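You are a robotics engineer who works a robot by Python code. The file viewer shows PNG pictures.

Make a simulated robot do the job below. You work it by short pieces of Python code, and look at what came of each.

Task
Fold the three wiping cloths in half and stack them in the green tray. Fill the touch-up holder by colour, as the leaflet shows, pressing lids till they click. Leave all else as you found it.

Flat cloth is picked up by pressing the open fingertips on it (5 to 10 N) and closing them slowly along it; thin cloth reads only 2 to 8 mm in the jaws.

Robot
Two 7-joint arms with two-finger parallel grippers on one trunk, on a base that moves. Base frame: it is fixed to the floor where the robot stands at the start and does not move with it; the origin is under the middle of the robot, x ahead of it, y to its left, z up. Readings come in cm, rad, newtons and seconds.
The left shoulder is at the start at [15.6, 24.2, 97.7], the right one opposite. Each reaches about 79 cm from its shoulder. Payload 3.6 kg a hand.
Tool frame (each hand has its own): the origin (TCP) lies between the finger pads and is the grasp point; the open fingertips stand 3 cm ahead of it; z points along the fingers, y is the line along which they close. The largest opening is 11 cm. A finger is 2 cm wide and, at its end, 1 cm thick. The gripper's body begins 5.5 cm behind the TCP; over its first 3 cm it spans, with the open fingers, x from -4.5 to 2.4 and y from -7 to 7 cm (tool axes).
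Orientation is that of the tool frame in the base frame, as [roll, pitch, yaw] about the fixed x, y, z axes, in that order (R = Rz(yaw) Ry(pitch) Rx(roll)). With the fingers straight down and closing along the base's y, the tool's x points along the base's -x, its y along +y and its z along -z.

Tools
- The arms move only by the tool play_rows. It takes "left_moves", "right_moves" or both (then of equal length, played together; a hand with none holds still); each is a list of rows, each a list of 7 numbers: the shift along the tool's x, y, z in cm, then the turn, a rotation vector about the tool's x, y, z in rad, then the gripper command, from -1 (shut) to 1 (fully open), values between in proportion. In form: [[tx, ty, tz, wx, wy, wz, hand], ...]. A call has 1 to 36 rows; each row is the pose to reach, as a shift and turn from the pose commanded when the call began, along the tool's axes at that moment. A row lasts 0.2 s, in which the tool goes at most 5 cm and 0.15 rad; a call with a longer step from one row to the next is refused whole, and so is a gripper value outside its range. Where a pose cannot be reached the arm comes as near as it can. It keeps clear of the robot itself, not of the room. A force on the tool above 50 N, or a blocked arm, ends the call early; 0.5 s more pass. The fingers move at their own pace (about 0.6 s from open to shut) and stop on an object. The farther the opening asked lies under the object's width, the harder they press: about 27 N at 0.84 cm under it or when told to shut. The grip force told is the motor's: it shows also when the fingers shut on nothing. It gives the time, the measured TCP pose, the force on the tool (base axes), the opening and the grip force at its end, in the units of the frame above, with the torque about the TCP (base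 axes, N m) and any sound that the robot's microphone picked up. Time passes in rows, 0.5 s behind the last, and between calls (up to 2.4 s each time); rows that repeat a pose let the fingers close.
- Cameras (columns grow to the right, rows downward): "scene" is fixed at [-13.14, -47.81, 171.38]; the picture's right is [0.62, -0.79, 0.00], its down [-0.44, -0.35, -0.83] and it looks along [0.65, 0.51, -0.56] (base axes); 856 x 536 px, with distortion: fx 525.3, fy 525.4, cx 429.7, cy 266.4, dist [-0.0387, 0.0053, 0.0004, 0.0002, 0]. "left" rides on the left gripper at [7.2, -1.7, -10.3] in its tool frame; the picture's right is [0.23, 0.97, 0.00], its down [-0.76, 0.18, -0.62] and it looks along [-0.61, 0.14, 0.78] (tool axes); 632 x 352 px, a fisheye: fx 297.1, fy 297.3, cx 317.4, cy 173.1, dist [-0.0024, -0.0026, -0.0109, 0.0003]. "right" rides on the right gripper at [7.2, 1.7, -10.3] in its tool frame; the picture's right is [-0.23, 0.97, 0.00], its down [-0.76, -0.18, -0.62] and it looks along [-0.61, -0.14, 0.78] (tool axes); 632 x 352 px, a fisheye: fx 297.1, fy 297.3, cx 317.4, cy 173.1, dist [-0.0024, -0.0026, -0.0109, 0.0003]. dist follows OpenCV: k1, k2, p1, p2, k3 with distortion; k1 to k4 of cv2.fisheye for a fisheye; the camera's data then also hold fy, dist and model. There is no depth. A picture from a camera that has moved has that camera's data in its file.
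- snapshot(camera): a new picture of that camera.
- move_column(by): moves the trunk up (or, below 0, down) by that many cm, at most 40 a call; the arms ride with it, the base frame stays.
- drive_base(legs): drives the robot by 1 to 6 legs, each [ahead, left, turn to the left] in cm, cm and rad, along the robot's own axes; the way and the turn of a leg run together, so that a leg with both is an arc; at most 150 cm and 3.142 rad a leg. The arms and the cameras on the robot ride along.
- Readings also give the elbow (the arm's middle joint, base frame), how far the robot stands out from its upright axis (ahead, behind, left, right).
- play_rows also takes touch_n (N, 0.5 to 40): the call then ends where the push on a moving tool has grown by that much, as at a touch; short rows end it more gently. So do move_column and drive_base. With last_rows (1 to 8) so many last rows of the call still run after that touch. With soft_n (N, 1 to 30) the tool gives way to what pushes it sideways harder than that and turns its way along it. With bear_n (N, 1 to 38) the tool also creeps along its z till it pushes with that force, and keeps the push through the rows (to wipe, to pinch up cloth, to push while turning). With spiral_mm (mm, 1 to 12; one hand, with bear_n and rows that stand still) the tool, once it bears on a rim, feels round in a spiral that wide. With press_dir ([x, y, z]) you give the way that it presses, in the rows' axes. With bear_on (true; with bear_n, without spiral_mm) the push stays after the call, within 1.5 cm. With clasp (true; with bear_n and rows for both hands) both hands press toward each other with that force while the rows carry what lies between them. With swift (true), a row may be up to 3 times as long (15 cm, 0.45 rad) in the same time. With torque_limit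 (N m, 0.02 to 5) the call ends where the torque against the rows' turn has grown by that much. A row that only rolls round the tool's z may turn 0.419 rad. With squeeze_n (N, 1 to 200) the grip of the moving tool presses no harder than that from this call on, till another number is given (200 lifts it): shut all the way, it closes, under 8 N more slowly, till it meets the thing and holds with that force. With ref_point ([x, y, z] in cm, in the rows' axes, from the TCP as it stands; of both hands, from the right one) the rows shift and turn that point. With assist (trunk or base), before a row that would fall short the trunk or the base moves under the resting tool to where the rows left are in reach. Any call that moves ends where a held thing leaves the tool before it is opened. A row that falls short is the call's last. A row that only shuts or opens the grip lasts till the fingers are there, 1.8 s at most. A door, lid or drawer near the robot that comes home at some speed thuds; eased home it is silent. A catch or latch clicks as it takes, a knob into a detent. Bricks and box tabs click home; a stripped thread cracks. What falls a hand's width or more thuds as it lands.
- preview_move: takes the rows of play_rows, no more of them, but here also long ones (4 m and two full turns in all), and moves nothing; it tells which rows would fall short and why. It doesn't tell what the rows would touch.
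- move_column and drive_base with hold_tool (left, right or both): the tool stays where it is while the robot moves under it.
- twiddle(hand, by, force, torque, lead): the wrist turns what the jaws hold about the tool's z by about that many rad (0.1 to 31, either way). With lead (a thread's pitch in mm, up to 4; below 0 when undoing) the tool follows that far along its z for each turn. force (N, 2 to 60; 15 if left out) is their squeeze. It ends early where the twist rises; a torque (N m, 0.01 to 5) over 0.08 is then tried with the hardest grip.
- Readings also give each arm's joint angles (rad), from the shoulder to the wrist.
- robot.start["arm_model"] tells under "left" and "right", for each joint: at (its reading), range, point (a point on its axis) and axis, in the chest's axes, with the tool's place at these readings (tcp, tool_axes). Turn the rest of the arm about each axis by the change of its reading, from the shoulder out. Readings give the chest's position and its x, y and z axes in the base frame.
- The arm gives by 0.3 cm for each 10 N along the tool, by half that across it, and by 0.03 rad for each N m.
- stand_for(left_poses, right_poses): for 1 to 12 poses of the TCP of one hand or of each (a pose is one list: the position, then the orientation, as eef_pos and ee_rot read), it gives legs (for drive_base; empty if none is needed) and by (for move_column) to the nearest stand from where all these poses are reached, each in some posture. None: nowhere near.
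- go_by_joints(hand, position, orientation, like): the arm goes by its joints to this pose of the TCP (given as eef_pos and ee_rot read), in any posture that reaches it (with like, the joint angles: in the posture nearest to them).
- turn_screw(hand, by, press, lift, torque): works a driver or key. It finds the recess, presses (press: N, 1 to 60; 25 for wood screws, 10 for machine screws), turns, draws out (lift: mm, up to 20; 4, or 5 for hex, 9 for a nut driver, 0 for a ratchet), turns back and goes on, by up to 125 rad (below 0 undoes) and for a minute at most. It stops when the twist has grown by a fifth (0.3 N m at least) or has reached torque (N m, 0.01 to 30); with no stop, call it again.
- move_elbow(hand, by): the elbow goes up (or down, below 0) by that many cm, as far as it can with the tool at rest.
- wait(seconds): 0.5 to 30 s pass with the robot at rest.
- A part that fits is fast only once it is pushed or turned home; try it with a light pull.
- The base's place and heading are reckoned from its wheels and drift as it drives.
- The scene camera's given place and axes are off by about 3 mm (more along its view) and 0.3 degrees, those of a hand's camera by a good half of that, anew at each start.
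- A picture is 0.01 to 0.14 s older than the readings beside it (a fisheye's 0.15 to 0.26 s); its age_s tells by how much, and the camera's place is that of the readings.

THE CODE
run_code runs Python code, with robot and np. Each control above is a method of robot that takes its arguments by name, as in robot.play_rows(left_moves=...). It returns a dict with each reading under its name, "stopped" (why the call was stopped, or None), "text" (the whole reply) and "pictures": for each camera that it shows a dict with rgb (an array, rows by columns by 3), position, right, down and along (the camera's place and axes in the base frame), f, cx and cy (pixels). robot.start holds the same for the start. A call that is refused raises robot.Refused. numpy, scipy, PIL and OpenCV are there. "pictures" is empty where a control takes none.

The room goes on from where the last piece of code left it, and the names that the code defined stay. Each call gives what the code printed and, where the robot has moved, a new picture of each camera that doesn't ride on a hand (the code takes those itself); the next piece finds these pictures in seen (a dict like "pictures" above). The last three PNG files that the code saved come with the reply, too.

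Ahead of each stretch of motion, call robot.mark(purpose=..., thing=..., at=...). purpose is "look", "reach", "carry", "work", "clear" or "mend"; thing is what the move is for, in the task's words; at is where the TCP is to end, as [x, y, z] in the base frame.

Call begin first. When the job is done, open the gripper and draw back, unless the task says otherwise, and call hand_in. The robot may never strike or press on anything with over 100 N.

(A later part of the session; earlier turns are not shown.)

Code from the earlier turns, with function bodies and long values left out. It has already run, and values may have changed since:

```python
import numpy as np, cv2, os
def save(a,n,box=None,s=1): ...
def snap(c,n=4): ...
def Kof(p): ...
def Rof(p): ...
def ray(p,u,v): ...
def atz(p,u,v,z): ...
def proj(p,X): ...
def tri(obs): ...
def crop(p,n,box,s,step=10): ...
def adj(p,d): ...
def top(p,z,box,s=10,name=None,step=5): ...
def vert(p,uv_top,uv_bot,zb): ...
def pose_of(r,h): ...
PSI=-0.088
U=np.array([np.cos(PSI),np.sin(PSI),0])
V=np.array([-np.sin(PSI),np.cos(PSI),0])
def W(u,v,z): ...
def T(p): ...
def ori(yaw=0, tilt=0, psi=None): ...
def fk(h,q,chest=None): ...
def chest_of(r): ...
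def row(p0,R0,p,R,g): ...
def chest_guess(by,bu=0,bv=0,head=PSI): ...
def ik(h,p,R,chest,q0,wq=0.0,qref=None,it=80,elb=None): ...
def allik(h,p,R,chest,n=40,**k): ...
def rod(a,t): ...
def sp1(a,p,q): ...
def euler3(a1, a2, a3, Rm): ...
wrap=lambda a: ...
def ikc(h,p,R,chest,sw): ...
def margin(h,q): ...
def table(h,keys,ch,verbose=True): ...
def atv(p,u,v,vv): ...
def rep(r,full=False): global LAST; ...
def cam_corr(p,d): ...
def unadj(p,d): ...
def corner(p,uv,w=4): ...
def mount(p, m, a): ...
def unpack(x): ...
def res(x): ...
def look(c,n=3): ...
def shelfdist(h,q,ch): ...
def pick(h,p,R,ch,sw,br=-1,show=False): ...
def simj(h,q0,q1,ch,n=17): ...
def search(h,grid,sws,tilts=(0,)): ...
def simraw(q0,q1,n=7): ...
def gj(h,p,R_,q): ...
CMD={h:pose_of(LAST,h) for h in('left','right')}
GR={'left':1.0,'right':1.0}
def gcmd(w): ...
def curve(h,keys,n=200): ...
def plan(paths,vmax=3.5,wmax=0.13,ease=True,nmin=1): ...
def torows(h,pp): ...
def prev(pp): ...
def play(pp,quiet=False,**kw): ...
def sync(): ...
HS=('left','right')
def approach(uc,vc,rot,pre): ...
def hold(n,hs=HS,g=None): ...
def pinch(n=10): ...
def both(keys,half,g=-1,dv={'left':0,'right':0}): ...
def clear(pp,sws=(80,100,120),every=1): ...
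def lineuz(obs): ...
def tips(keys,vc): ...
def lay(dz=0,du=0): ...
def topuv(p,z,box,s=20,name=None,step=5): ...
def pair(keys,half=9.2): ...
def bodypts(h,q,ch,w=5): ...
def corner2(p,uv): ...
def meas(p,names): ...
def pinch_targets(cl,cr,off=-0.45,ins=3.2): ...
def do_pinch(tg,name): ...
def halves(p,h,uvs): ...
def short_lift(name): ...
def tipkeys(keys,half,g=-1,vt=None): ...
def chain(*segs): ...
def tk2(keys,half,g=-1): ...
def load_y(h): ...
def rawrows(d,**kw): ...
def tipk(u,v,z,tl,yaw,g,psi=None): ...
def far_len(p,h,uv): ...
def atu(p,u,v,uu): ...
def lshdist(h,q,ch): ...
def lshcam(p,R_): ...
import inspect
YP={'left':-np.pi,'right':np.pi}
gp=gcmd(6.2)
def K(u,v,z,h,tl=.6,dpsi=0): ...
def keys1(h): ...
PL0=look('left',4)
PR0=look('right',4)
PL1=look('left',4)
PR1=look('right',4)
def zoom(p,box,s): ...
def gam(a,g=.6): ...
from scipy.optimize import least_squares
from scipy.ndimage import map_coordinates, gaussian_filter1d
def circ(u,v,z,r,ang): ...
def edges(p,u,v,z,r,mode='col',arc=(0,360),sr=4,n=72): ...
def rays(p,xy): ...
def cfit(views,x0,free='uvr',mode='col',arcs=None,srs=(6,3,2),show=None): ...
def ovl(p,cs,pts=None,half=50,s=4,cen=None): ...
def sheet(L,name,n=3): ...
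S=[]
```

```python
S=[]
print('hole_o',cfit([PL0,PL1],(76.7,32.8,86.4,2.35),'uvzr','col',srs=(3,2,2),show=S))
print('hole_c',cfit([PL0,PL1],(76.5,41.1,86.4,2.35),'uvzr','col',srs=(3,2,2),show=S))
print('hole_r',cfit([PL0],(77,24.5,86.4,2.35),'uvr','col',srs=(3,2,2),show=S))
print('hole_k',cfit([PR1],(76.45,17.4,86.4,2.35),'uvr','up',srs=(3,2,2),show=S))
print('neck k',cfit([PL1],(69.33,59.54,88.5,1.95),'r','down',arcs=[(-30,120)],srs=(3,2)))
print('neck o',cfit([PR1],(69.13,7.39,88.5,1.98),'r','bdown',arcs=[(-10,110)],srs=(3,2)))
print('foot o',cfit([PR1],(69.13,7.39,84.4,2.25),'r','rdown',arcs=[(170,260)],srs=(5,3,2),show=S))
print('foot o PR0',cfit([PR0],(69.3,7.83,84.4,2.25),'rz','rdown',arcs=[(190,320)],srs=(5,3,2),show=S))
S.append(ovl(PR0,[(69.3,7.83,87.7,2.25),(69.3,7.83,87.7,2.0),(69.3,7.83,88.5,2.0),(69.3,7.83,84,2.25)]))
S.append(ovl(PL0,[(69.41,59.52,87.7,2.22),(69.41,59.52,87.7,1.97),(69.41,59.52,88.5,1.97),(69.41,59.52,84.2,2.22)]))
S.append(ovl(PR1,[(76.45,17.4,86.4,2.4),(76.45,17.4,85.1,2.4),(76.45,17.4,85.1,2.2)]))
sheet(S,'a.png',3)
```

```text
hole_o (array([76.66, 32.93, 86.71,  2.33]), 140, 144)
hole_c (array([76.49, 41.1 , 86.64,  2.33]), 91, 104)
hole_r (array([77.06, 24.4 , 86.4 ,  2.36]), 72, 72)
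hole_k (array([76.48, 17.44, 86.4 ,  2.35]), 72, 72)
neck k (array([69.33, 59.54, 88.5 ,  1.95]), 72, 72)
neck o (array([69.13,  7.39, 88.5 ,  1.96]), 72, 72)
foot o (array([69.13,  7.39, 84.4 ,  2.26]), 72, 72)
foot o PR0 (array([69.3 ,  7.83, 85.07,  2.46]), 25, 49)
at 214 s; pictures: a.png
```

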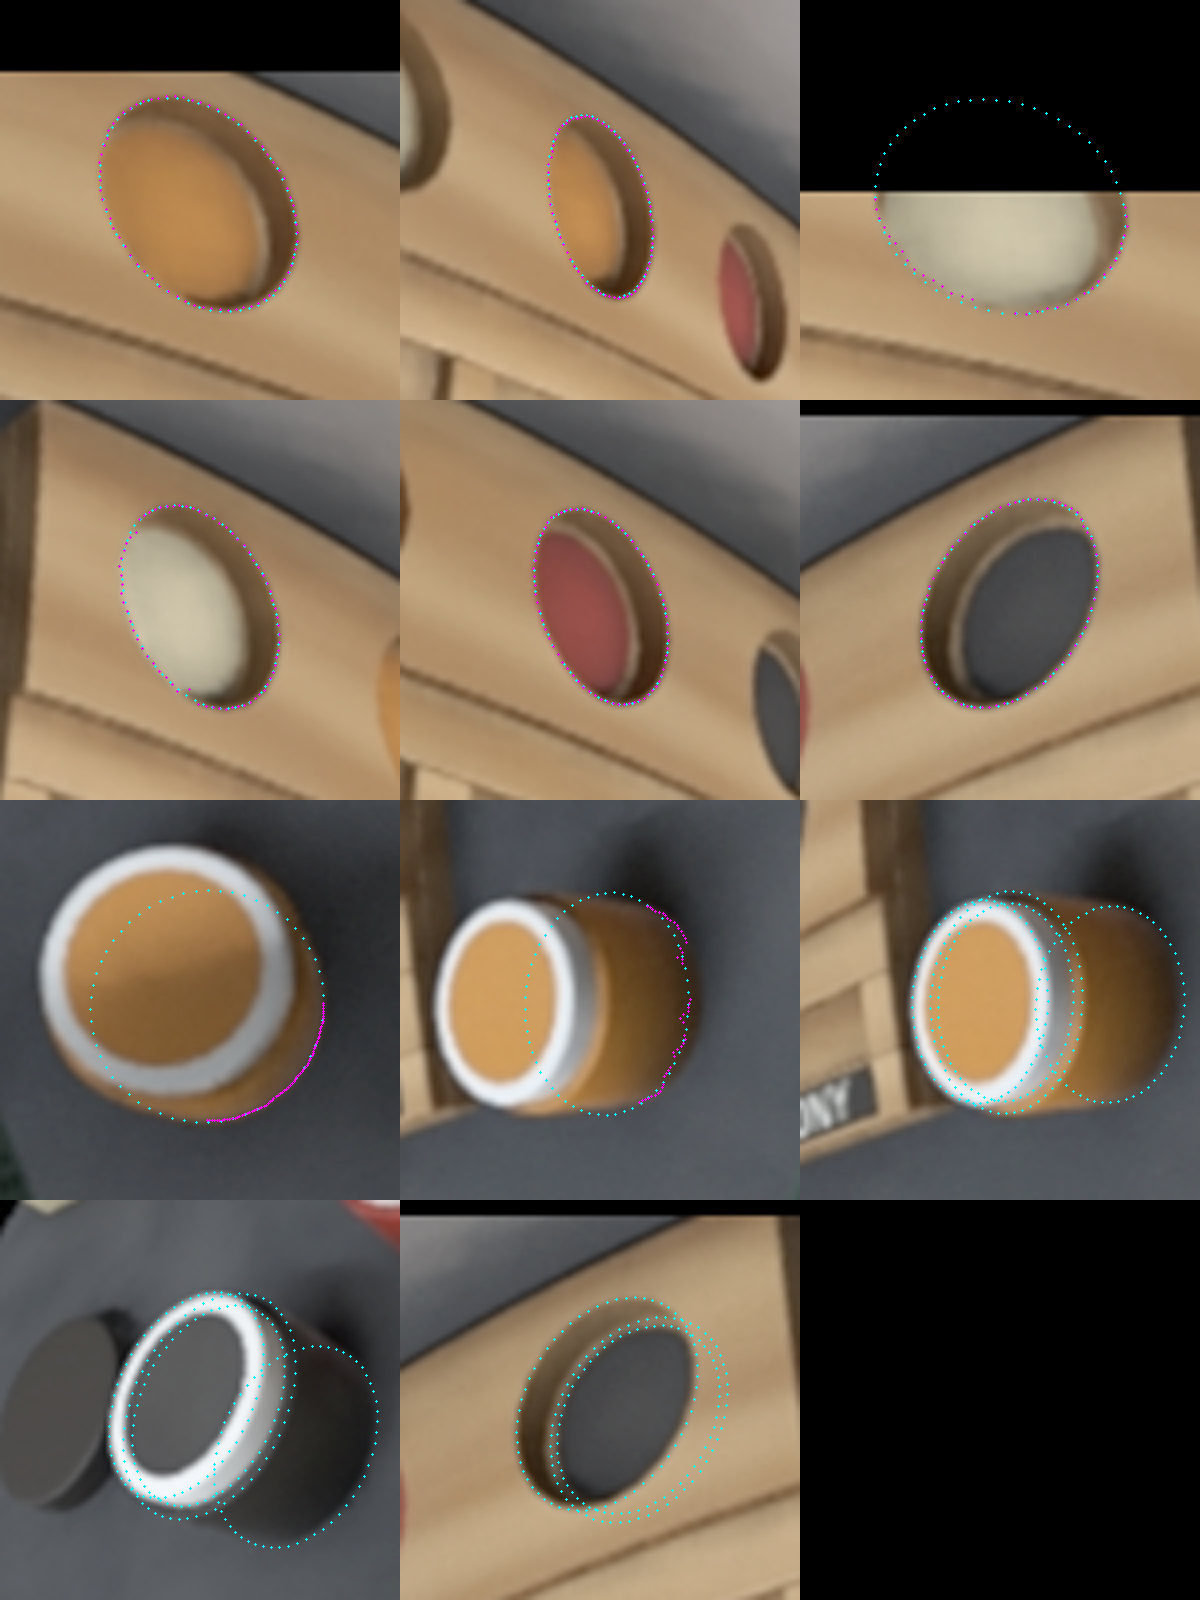

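```python
S=[]
print(T(atz(PL1,318,15,88.5)))
xr=cfit([PL1],(75.5,56.5,88.5,1.57),'uv','bup',show=S);print('pot_r',xr)
print('foot',cfit([PL1],(xr[0][0],xr[0][1],84.2,2.2),'uv','rdown',arcs=[(110,250)],show=S))
print('foot PL0',cfit([PL0],(xr[0][0],xr[0][1],84.2,2.2),'uv','rdown',arcs=[(150,300)],show=S))
sheet(S,'a.png',3)
def TK(h,u,v,z,g,tl=.6,dp=0): return tipk(u,v,z,tl,YP[h],g,PSI+dp)
def tipof(h,src=None):
    p,R_=CMD[h] if src is None else pose_of(src,h);return T(p+R_.apply([0,0,3]))
print(tipof('left'),tipof('right'))
```

```text
[73.77 56.25 88.5 ]
pot_r (array([75.33, 56.43, 88.5 ,  1.57]), 29, 29)
foot (array([76.01, 56.05, 84.2 ,  2.2 ]), 32, 63)
foot PL0 (array([75.85, 56.98, 84.2 ,  2.2 ]), 22, 40)
[66.21 55.36 91.46] [66.49  5.84 91.51]
at 214 s; pictures: a.png
```

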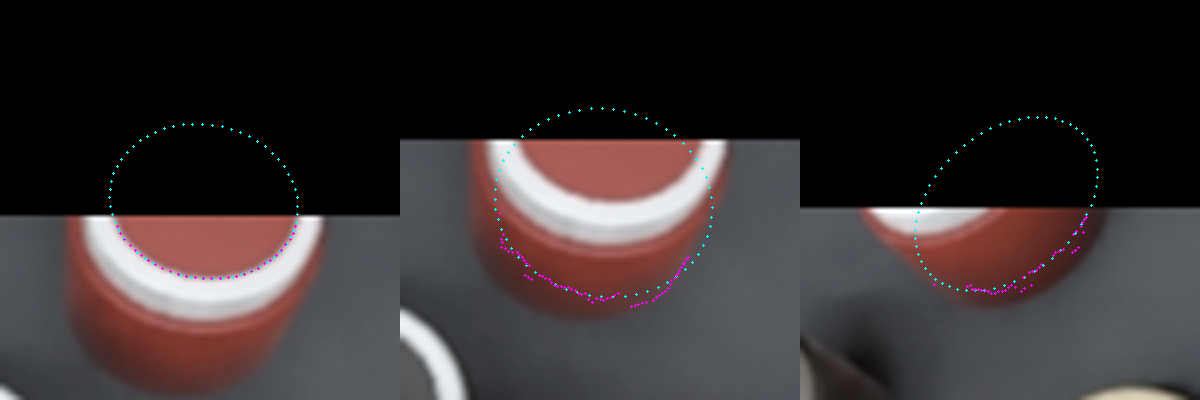

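```python
pp=plan({'left':[TK('left',72.6,56.35,90.7,gp),TK('left',74.9,56.43,88.6,gp),TK('left',75.7,56.43,86.5,gp)],
         'right':[TK('right',67.8,7.1,90.4,gp),TK('right',68.9,7.3,88.5,gp),TK('right',69.45,7.3,86.5,gp)]},vmax=2.2)
print(len(pp['left']),prev(pp))
robot.mark(purpose='reach',thing='red and orange pots',at=[float(x) for x in pp['left'][-1][0]])
r=play(pp)
PL2=look('left',3);PR2=look('right',3);S=[]
print('pot_r',cfit([PL2],(75.33,56.43,88.5,1.57),'uvr','bup',show=S),cfit([PL2],(75.33,56.43,88.5,1.57),'uvz','bup'),tipof('left',r))
print('pot_o',cfit([PR2],(69.1,7.35,88.5,1.57),'uvr','bup',show=S),cfit([PR2],(69.1,7.35,88.5,1.57),'uvz','bup'),tipof('right',r))
save(np.vstack([PL2['rgb'],PR2['rgb']]),'h.png',None,1.8)
```

```text
7 every row is in reach
t 216.5 stopped: None
   left joints allow a turn about the tool's z of : [0.873, -6.109]
   right joints allow a turn about the tool's z of : [5.585, -1.396]
  left uvz [74.06 56.54 88.79] F [0.4, -0.1, 0.0] w 6.24 g 0.1 q [ 1.16  0.63 -0.63  1.59  1.25 -1.81 -2.06] elb [39.5  68.85 93.58]
  right uvz [67.72  7.35 88.81] F [-0.6, -2.3, 1.1] w 6.22 g 0.1 q [ 1.18  0.65 -0.83  1.92  1.32 -1.99 -1.62] elb [ 40.04 -13.54  93.72]
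pot_r (array([75.3, 56.5, 88.5,  1.6]), 72, 72) (array([75.28, 56.52, 88.71,  1.57]), 72, 72) [75.75 56.54 86.31]
pot_o (array([69.15,  7.45, 88.5 ,  1.61]), 72, 72) (array([69.12,  7.41, 88.81,  1.57]), 72, 72) [69.41  7.36 86.33]
at 217 s; pictures: scene, h.png
```

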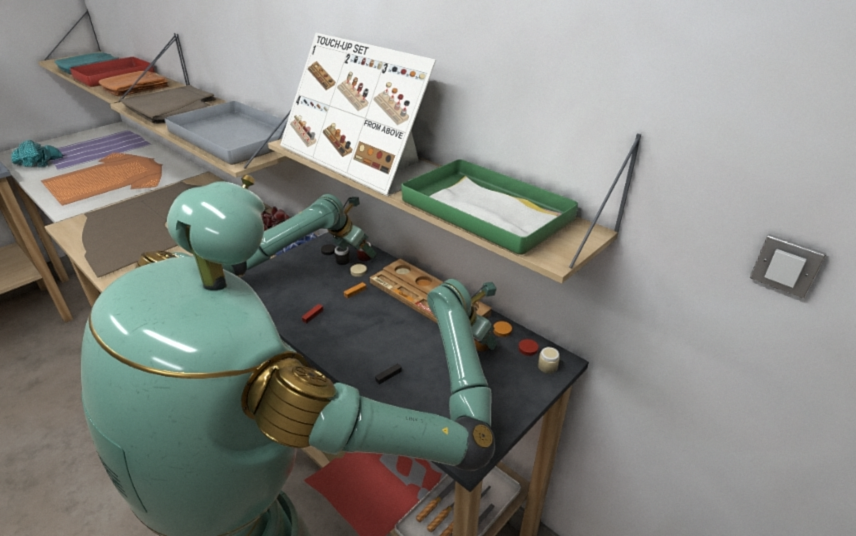

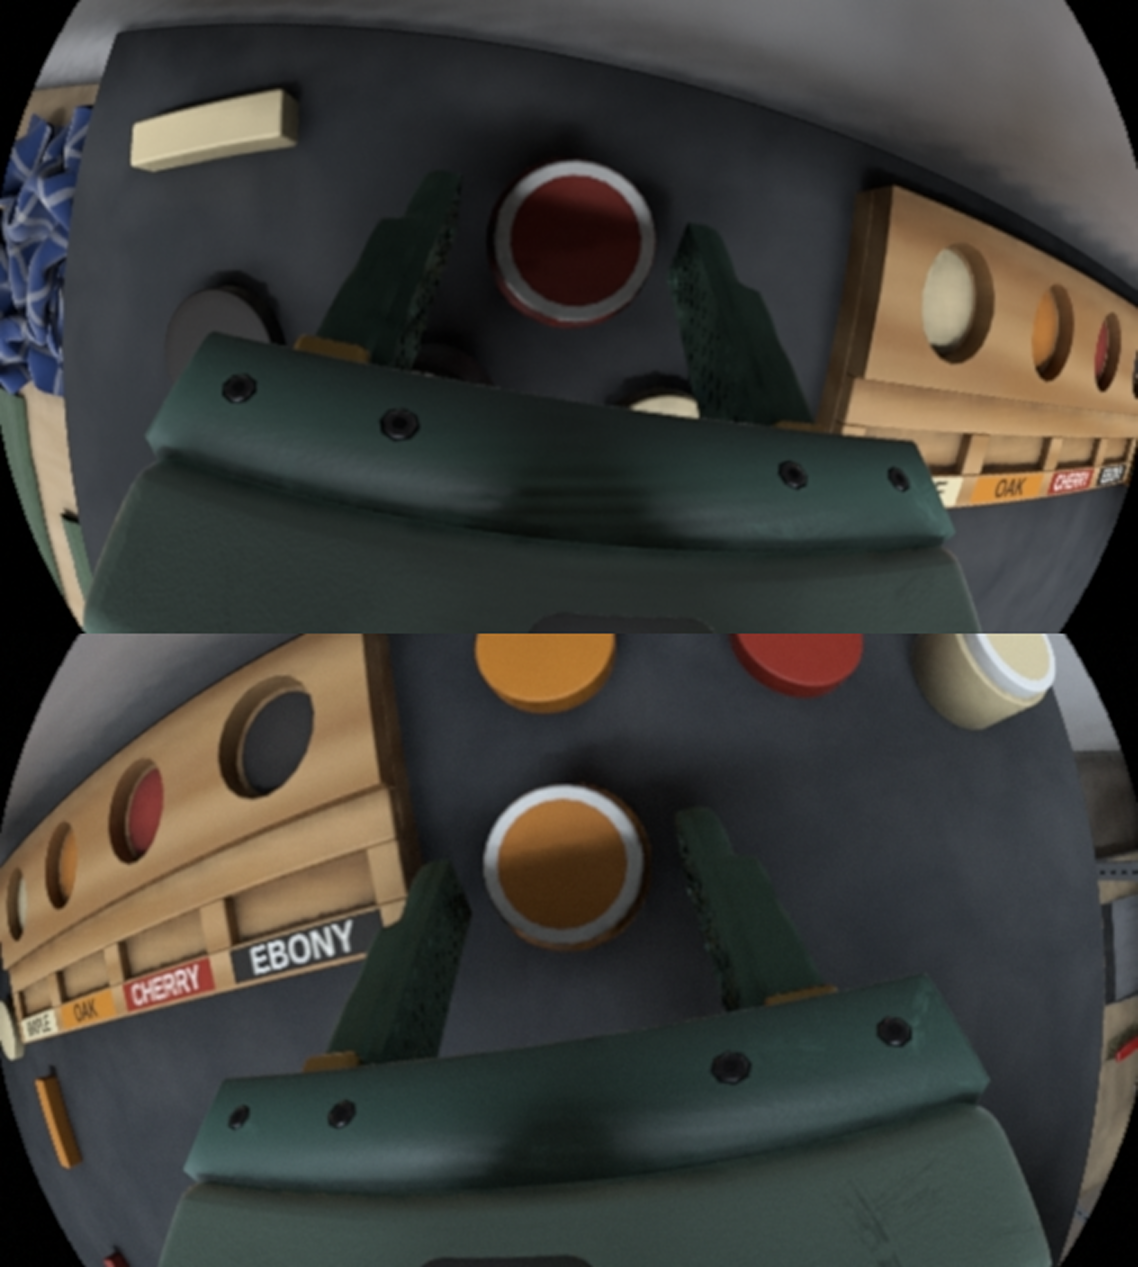

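```python
sync()
gc=gcmd(3.3)
robot.mark(purpose='reach',thing='red and orange pots',at=[float(x) for x in TK('left',75.7,56.52,86.8,gc)[0]])
a={'left':[TK('left',75.7,56.52,86.8,gcmd(5.2))]+[TK('left',75.7,56.52,86.8,gc)]*2,'right':[TK('right',69.45,7.38,86.85,gcmd(5.2))]+[TK('right',69.45,7.38,86.85,gc)]*2}
r=play(a)
PL3=look('left',3);PR3=look('right',3);RL3=r
print('pot_r',cfit([PL3],(75.33,56.5,88.5,1.57),'uvr','bup'),tipof('left',r))
print('pot_o',cfit([PR3],(69.1,7.35,88.5,1.57),'uvr','bup'),tipof('right',r))
if min(r['left_width'],r['right_width'])>3.8:
    pp=plan({'left':[TK('left',75.7,56.4,88.6,gc),TK('left',76,53,90.4,gc),TK('left',76.8,42,90.5,gc),TK('left',77.2,30.2,90.3,gc)],
         'right':[TK('right',69.45,7.38,87.8,gc),TK('right',69.45,7.38,88.5,gc),TK('right',69.45,7.38,89.5,gc),TK('right',69.45,7.38,90.3,gc)]},vmax=3.2)
    print(len(pp['left']),prev(pp));clear(pp,(60,80))
    robot.mark(purpose='carry',thing='red pot',at=[float(x) for x in TK('left',77.2,24.9,87.8,gc)[0]])
    r=play(pp)
    PL4=look('left',4);PR4=look('right',3)
    save(np.vstack([PL4['rgb'],PR4['rgb']]),'h.png',None,1.8)
```

```text
t 217.4 stopped: None
   left_mean force : [0.19, -0.07, 0.14]
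   right_mean force : [-0.5, -2.35, 1.11]
   left joints allow a turn about the tool's z of : [0.873, -6.109]
   right joints allow a turn about the tool's z of : [5.585, -1.396]
  left uvz [74.05 56.6  89.28] F [0.2, 0.0, 0.3] w 4.26 g 25.5 q [ 1.17  0.63 -0.63  1.59  1.27 -1.82 -2.07] elb [39.59 68.95 93.8 ]
  right uvz [67.84  7.39 89.3 ] F [-0.5, -2.3, 1.1] w 4.27 g 25.8 q [ 1.19  0.64 -0.83  1.91  1.34 -2.01 -1.61] elb [ 40.34 -13.4   93.91]
pot_r (array([75.32, 56.47, 88.5 ,  1.62]), 72, 72) [75.74 56.59 86.8 ]
pot_o (array([69.28,  7.69, 88.5 ,  1.65]), 72, 72) [69.53  7.39 86.82]
11 every row is in reach
left [4.9, 3.6, 3.2, 3.2, 3.2, 3.1, 3.2, 3.2, 3.2, 3.3, 3.3]
right [6.5, 5.8, 5.5, 5.2, 5.0, 4.8, 4.5, 4.3, 4.2, 4.0, 3.9]
t 220.1 stopped: None
   left joints allow a turn about the tool's z of : [1.396, -5.061]
   right joints allow a turn about the tool's z of : [5.411, -1.396]
  left uvz [75.44 30.22 92.85] F [-0.4, -0.1, -0.7] w 4.26 g 24.4 q [ 1.44  0.03 -0.9   1.28  1.13 -1.99 -1.66] elb [47.1  50.73 97.8 ]
  right uvz [67.83  7.37 92.75] F [-0.7, -2.4, 0.2] w 4.27 g 25.6 q [ 1.27  0.64 -0.83  1.92  1.46 -2.1  -1.55] elb [ 41.44 -13.42  95.92]
at 220 s; pictures: scene, h.png
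```

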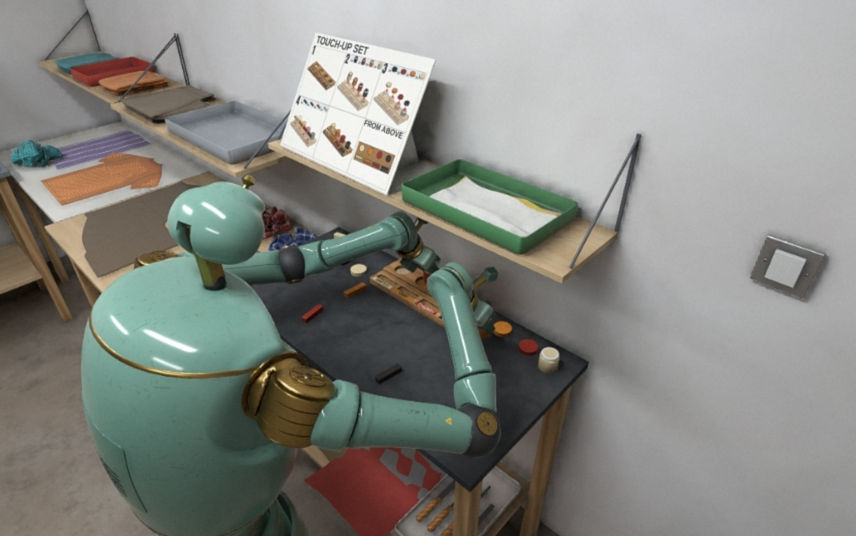

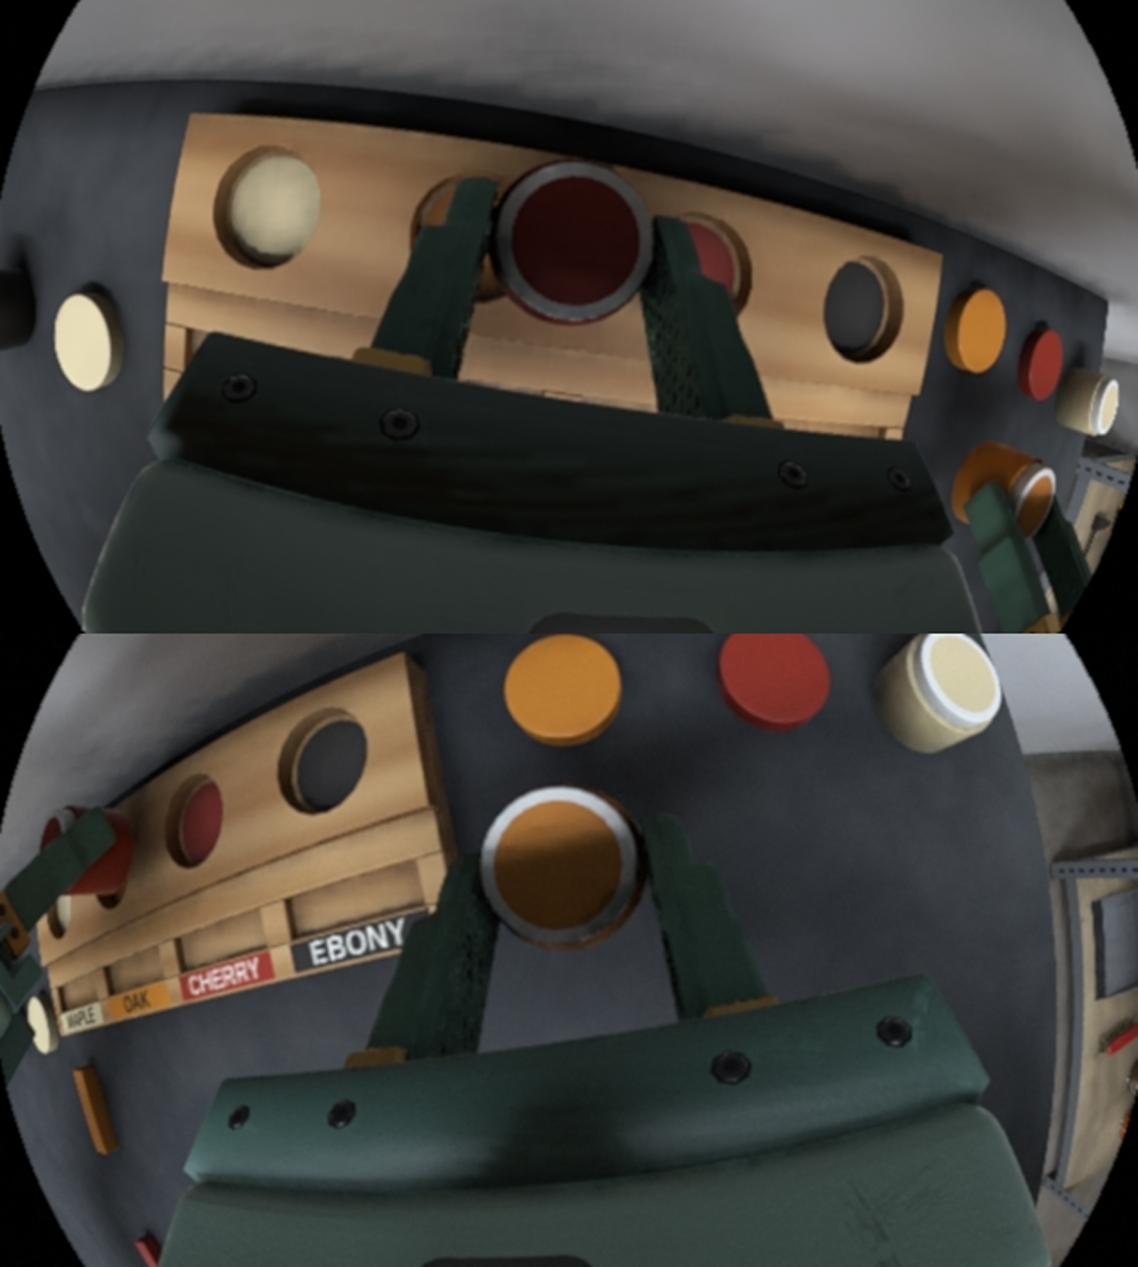

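```python
np.set_printoptions(precision=3,suppress=True)
S=[]
for nm,p in (('PL1k',PL1),):print(nm,cfit([p],(69.33,59.54,88.5,1.57),'uvr','bup'))
for nm,p,x in (('PL2',PL2,(75.3,56.5,88.5)),('PL3',PL3,(75.3,56.5,88.5)),('PL4',PL4,(76.75,30.1,92.1)),('PR1',PR1,(69.13,7.39,88.5)),('PR2',PR2,(69.13,7.4,88.5)),('PR3',PR3,(69.2,7.6,88.5)),('PR4',PR4,(69.2,7.6,92))):
    print(nm,cfit([p],(*x,1.57),'uvr','bup')[0],cfit([p],(*x,1.57),'uvz','bup')[0],'cam',T(p['position']),p['age_s'])
hc=cfit([PL4],(76.5,41.1,86.6,2.33),'uvz','col',srs=(4,2,2),show=S);hk=cfit([PL4],(76.9,16.8,86.6,2.33),'uvz','col',srs=(4,2,2),show=S)
hr=cfit([PL4],(76.8,24.9,86.6,2.33),'uv','up',arcs=[(235,375)],srs=(4,2,2),show=S);ho=cfit([PL4],(76.65,33,86.6,2.33),'uv','up',arcs=[(20,85)],srs=(4,2,2),show=S)
print(hc,ho,hr,hk,sep='\n')
print(cfit([PL4],(76.5,41.1,86.6,2.33),'uvr','col',srs=(4,2,2)),cfit([PL4],(76.9,16.8,86.6,2.33),'uvr','col',srs=(4,2,2)))
sheet(S,'a.png',2)
```

```text
PL1k (array([69.331, 59.544, 88.5  ,  1.582]), 72, 72)
PL2 [75.296 56.496 88.5    1.596] [75.28  56.522 88.709  1.57 ] cam [ 74.33  58.1  101.3 ] 0.201
PL3 [75.321 56.472 88.5    1.624] [75.289 56.527 88.943  1.57 ] cam [ 74.35  58.14 101.77] 0.201
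PL4 [76.695 30.085 92.1    1.622] [76.664 30.142 92.522  1.57 ] cam [ 75.73  31.85 105.34] 0.184
PR1 [69.13   7.386 88.5    1.598] [69.058  7.332 88.817  1.57 ] cam [ 65.03   4.28 106.66] 0.248
PR2 [69.154  7.448 88.5    1.609] [69.124  7.406 88.812  1.57 ] cam [ 67.93   5.69 101.47] 0.235
PR3 [69.281  7.689 88.5    1.652] [69.221  7.594 89.164  1.57 ] cam [ 68.06   5.75 101.95] 0.235
PR4 [69.289  7.642 92.     1.645] [69.233  7.555 92.614  1.57 ] cam [ 68.06   5.73 105.41] 0.218
(array([76.428, 41.112, 86.391,  2.33 ]), 69, 70)
(array([76.553, 32.888, 86.6  ,  2.33 ]), 69, 69)
(array([76.723, 24.676, 86.6  ,  2.33 ]), 71, 72)
(array([76.867, 16.477, 86.661,  2.33 ]), 69, 70)
(array([76.421, 41.01 , 86.6  ,  2.304]), 69, 70) (array([76.871, 16.427, 86.6  ,  2.337]), 69, 70)
at 220 s; pictures: a.png
```

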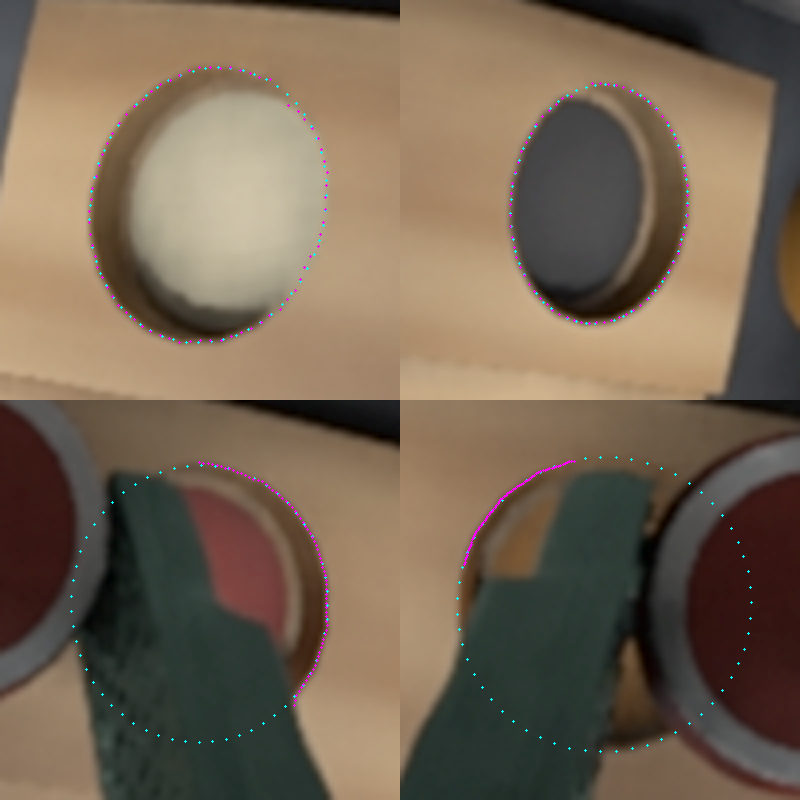

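```python
def REL(h,du=0,dv=0,dz=0,g=None,base=None):
    p,R_=CMD[h] if base is None else base
    return (p+W(du,dv,dz),R_,GR[h] if g is None else g)
sync()
pp=plan({'left':[REL('left',.02,-3.6,-.15),REL('left',.04,-5.44,-.85)]},vmax=2.0)
r=play(pp)
PL5=look('left',3);S=[]
t=tipof('left',r)
xp=cfit([PL5],(t[0]-.45,t[1]-.1,t[2]+2.0,1.57),'uvz','bup')[0]
hk=cfit([PL5],(76.87,16.44,86.6,2.33),'uv','col',arcs=[(170,380)],srs=(4,2,2),show=S);ho=cfit([PL5],(76.56,32.86,86.6,2.33),'uv','up',arcs=[(-10,170)],srs=(4,2,2),show=S)
print(t,xp,hk,ho,(hk[0]+ho[0])/2-xp)
sheet(S,'a.png',2);save(PL5['rgb'],'h.png',None,1.8)
```

```text
t 221.2 stopped: None
   left joints allow a turn about the tool's z of : [1.396, -4.887]
  left uvz [75.56 24.77 91.99] F [-0.3, 0.1, -0.7] w 4.26 g 24.5 q [ 1.478 -0.112 -0.951  1.096  1.049 -1.895 -1.665] elb [47.04 46.11 99.11]
  right uvz [67.83  7.37 92.74] F [-0.6, -2.4, 0.1] w 4.27 g 25.4 q [ 1.274  0.644 -0.826  1.915  1.459 -2.105 -1.548] elb [ 41.44 -13.42  95.92]
[77.25 24.76 89.52] [76.777 24.696 91.651  1.57 ] (array([76.838, 16.423, 86.6  ,  2.33 ]), 72, 72) (array([76.541, 32.598, 86.6  ,  2.33 ]), 72, 72) [-0.088 -0.186 -5.051  0.76 ]
at 221 s; pictures: scene, a.png, h.png
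```

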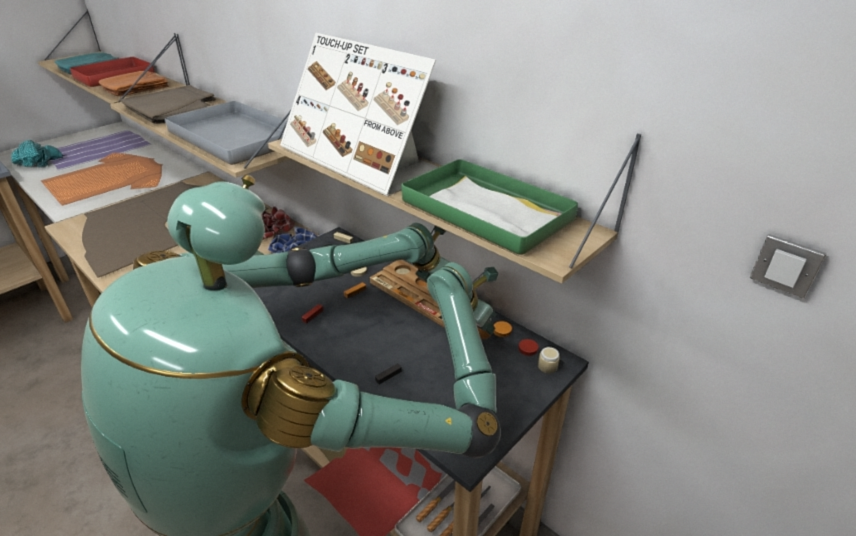

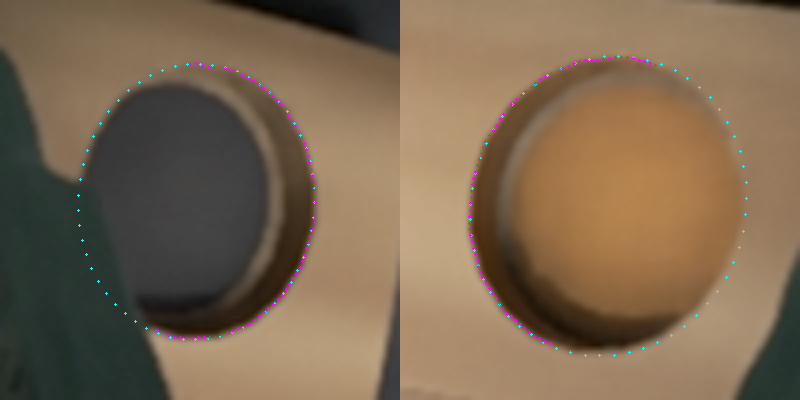

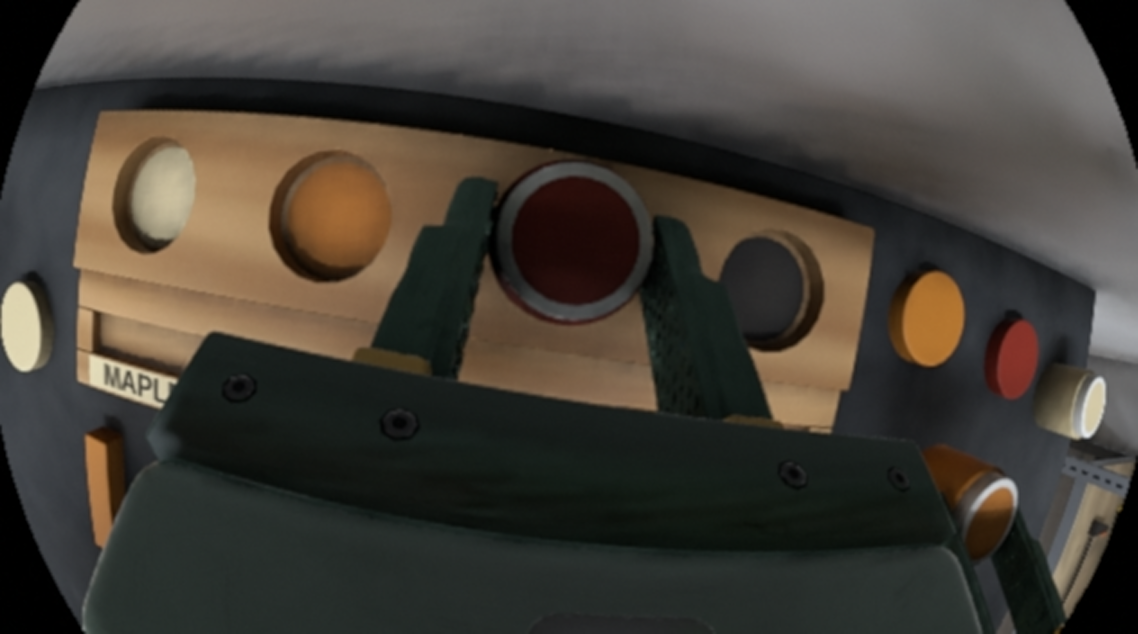

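```python
PL5=look('left',5);S=[]
xp=cfit([PL5],(t[0]-.45,t[1]-.1,t[2]+2.0,1.57),'uvz','bup')[0]
for z in (86.4,86.6):
    hk=cfit([PL5],(76.87,16.44,z,2.33),'uvr','col',arcs=[(170,420)],srs=(4,2,2),show=S);ho=cfit([PL5],(76.56,32.7,z,2.33),'uvr','col',srs=(3,2,2),show=S);hc=cfit([PL5],(76.4,40.9,z,2.33),'uvr','col',srs=(3,2,2),show=S)
    print(xp,hk,ho,hc,sep='\n')
sheet(S[:3],'a.png',3)
print(T(PL5['position']),PL5['dist'],PL5['f'],PL5['cx'],PL5['cy'])
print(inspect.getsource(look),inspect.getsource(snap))
```

```text
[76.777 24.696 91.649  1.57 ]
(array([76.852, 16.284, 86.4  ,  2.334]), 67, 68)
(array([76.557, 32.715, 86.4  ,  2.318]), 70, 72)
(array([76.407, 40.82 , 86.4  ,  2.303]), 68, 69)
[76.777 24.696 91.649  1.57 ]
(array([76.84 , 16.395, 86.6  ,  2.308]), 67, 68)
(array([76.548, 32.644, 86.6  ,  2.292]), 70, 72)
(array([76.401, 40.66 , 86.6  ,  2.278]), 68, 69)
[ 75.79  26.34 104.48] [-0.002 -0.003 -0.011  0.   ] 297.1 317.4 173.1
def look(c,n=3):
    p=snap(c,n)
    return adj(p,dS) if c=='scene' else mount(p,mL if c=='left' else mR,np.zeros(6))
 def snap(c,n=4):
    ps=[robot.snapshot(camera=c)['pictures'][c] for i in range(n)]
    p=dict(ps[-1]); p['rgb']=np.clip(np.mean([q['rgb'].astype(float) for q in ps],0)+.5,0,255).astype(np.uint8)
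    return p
at 221 s; pictures: a.png
```

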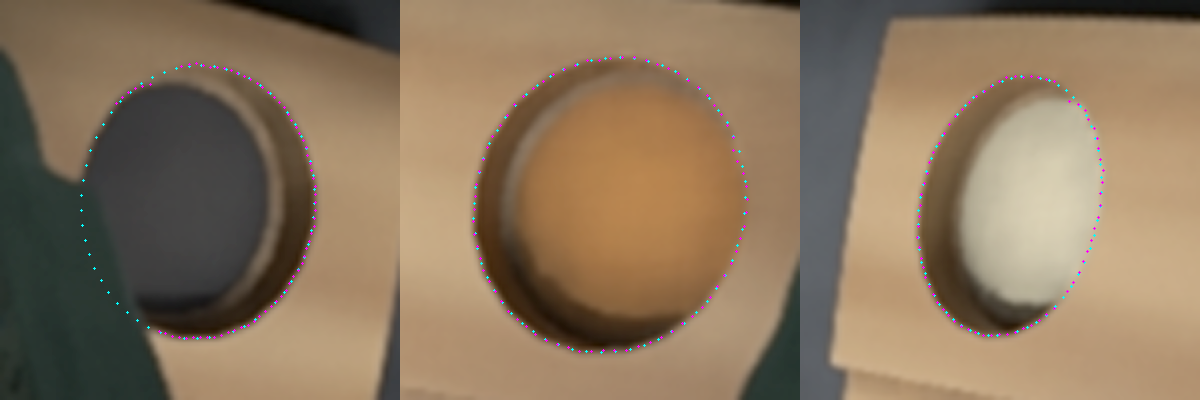

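```python
sync();z0=tipof('left')[2]
pp={'left':[REL('left',-.08,-.14,-d) for d in (.3,.75,1.2,1.65,2.0,2.25,2.45,2.65)]}
r=play(pp,touch_n=4)
print('sank',z0-tipof('left',r)[2],tipof('left',r))
PL6=look('left',3);PR6=look('right',3)
save(np.vstack([PL6['rgb'],PR6['rgb']]),'h.png',None,1.8)
```

```text
off left 0.77 0.002
t 223.1 stopped: stopped in row 7 (left hand): the force on the tool changed by as much as was asked; the commanded pose now lies on the row's line, as far along as the tool got
   left joints allow a turn about the tool's z of : [1.396, -5.061]
   stopped in row 7 (left hand) : the force on the tool changed by as much as was asked; the commanded pose now lies on the row's line, as far along as the tool got
  left uvz [75.46 24.72 90.1 ] F [0.1, 0.1, -1.0] w 4.26 g 24.8 q [ 1.45  -0.105 -0.974  1.094  1.018 -1.852 -1.672] elb [46.8  46.31 98.21]
  right uvz [67.82  7.37 92.74] F [-0.7, -2.3, 0.3] w 4.27 g 25.6 q [ 1.274  0.644 -0.826  1.915  1.459 -2.105 -1.548] elb [ 41.44 -13.42  95.92]
sank 1.8900000000000006 [77.16 24.71 87.63]
at 223 s; pictures: scene, h.png
```

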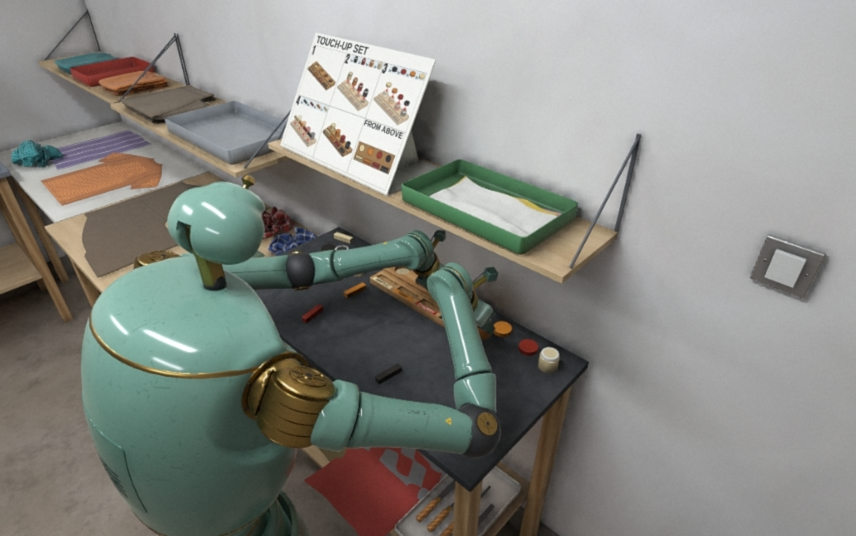

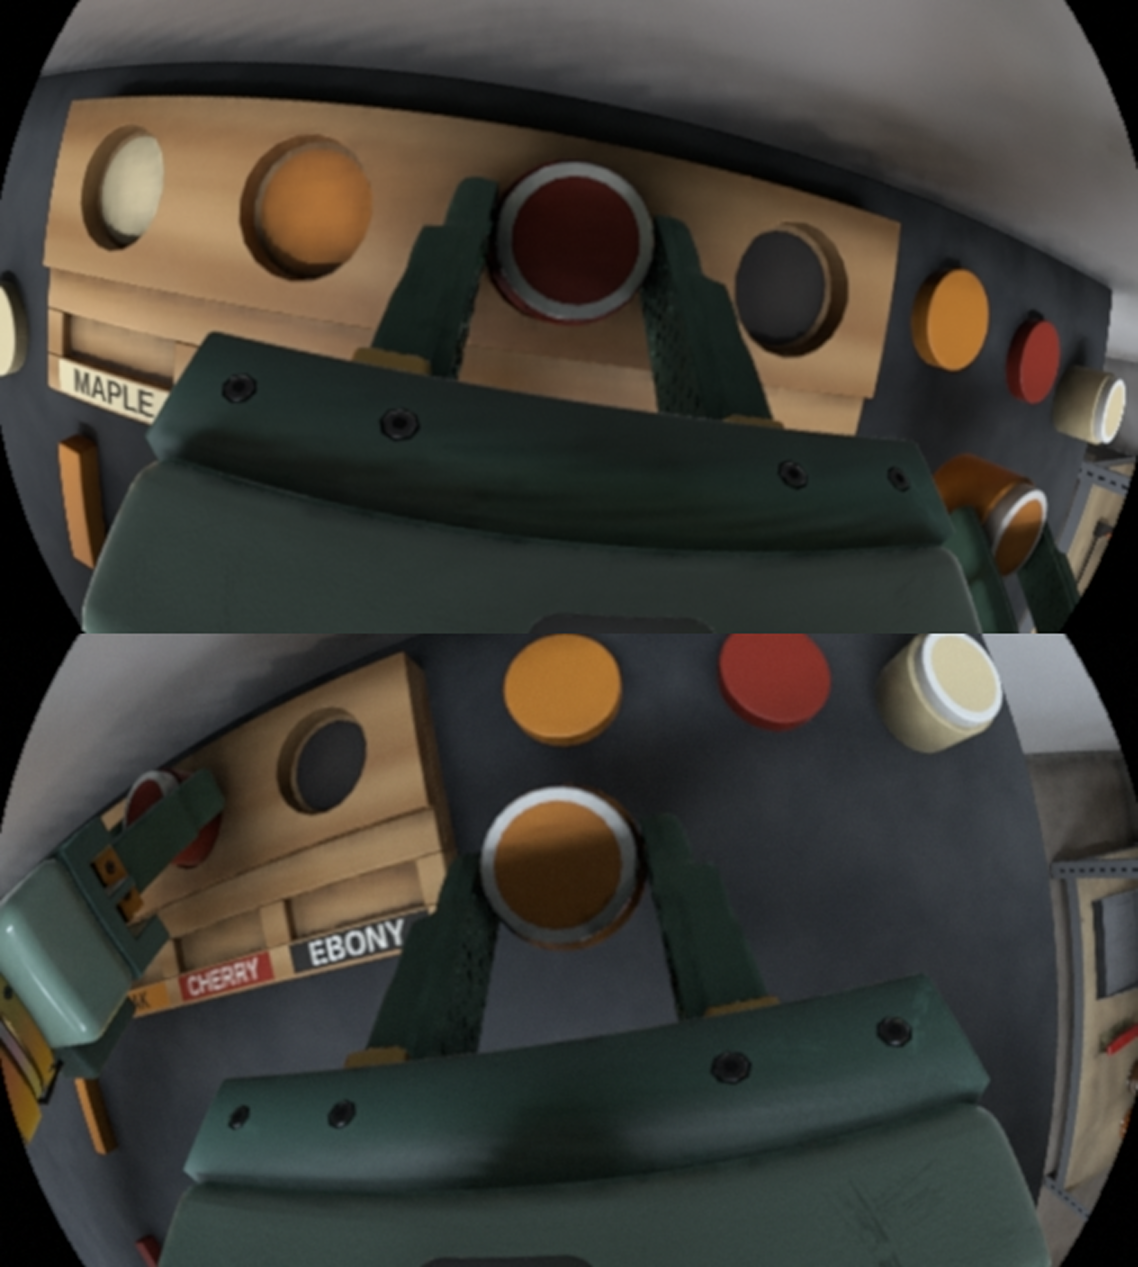

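```python
sync();go=gcmd(6.0)
robot.mark(purpose='clear',thing='red pot',at=[float(x) for x in TK('left',75,24.7,90.7,go)[0]])
a={'left':[REL('left',g=go)],'right':[REL('right')]}
GR['left']=go
tl=tipof('left');tr=tipof('right')
b=plan({'left':[TK('left',tl[0]-1.3,tl[1],tl[2]+2.0,go),TK('left',73.8,27,91.1,go),TK('left',70,43,91.3,go),TK('left',67.8,57,91,go),TK('left',68.6,59.6,89.2,go),TK('left',69.7,59.6,86.6,go)],
        'right':[TK('right',*tr,gc),TK('right',tr[0],tr[1]+1,90.3,gc),TK('right',69.8,18,90.3,gc),TK('right',70.5,29.5,90.3,gc),TK('right',71.6,32.3,90.3,gc),TK('right',72.3,32.9,90.3,gc)]},vmax=3.4)
pp={h:a[h]+b[h] for h in HS}
print(len(pp['left']),prev(pp));clear(pp,(60,80))
print([tuple(T(p+R_.apply([0,0,3])).round(1)) for p,R_,g in pp['left']].__repr__().replace('np.float64',''))
robot.mark(purpose='carry',thing='orange pot',at=[float(x) for x in TK('right',76.7,32.9,87.6,gc)[0]])
r=play(pp)
PL7=look('left',3);PR7=look('right',4)
save(np.vstack([PL7['rgb'],PR7['rgb']]),'h.png',None,1.8)
```

```text
15 every row is in reach
left [3.5, 4.3, 2.7, 2.5, 2.4, 2.5, 2.6, 2.8, 3.0, 3.2, 3.5, 3.9, 4.4, 6.3, 7.4]
right [3.9, 3.9, 3.9, 3.9, 3.9, 3.9, 3.9, 3.8, 3.8, 3.8, 3.7, 3.7, 3.5, 3.4, 3.4]
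[((77.2), (24.7), (87.6)), ((76.3), (24.7), (89.1)), ((74.3), (26.2), (90.9)), ((73.0), (29.2), (91.2)), ((72.1), (32.4), (91.2)), ((71.4), (35.7), (91.3)), ((70.7), (38.9), (91.3)), ((70.2), (42.2), (91.3)), ((69.6), (45.5), (91.3)), ((69.0), (48.7), (91.3)), ((68.4), (52.0), (91.2)), ((68.0), (55.3), (91.1)), ((68.0), (58.5), (90.4)), ((69.2), (59.6), (87.8)), ((69.7), (59.6), (86.6))]
t 227.6 stopped: None
   left joints allow a turn about the tool's z of : [1.047, -6.109]
   right joints allow a turn about the tool's z of : [4.712, -1.571]
  left uvz [67.91 59.51 89.03] F [0.3, 0.0, 0.0] w 5.95 g 0.0 q [ 0.935  0.714 -0.403  1.866  1.335 -1.969 -2.004] elb [34.75 71.43 90.79]
  right uvz [70.66 32.86 92.76] F [-0.7, -2.5, 0.1] w 4.27 g 25.1 q [ 1.508 -0.063 -1.098  1.306  1.236 -2.065 -1.365] elb [47.67  8.11 99.51]
at 228 s; pictures: scene, h.png
```

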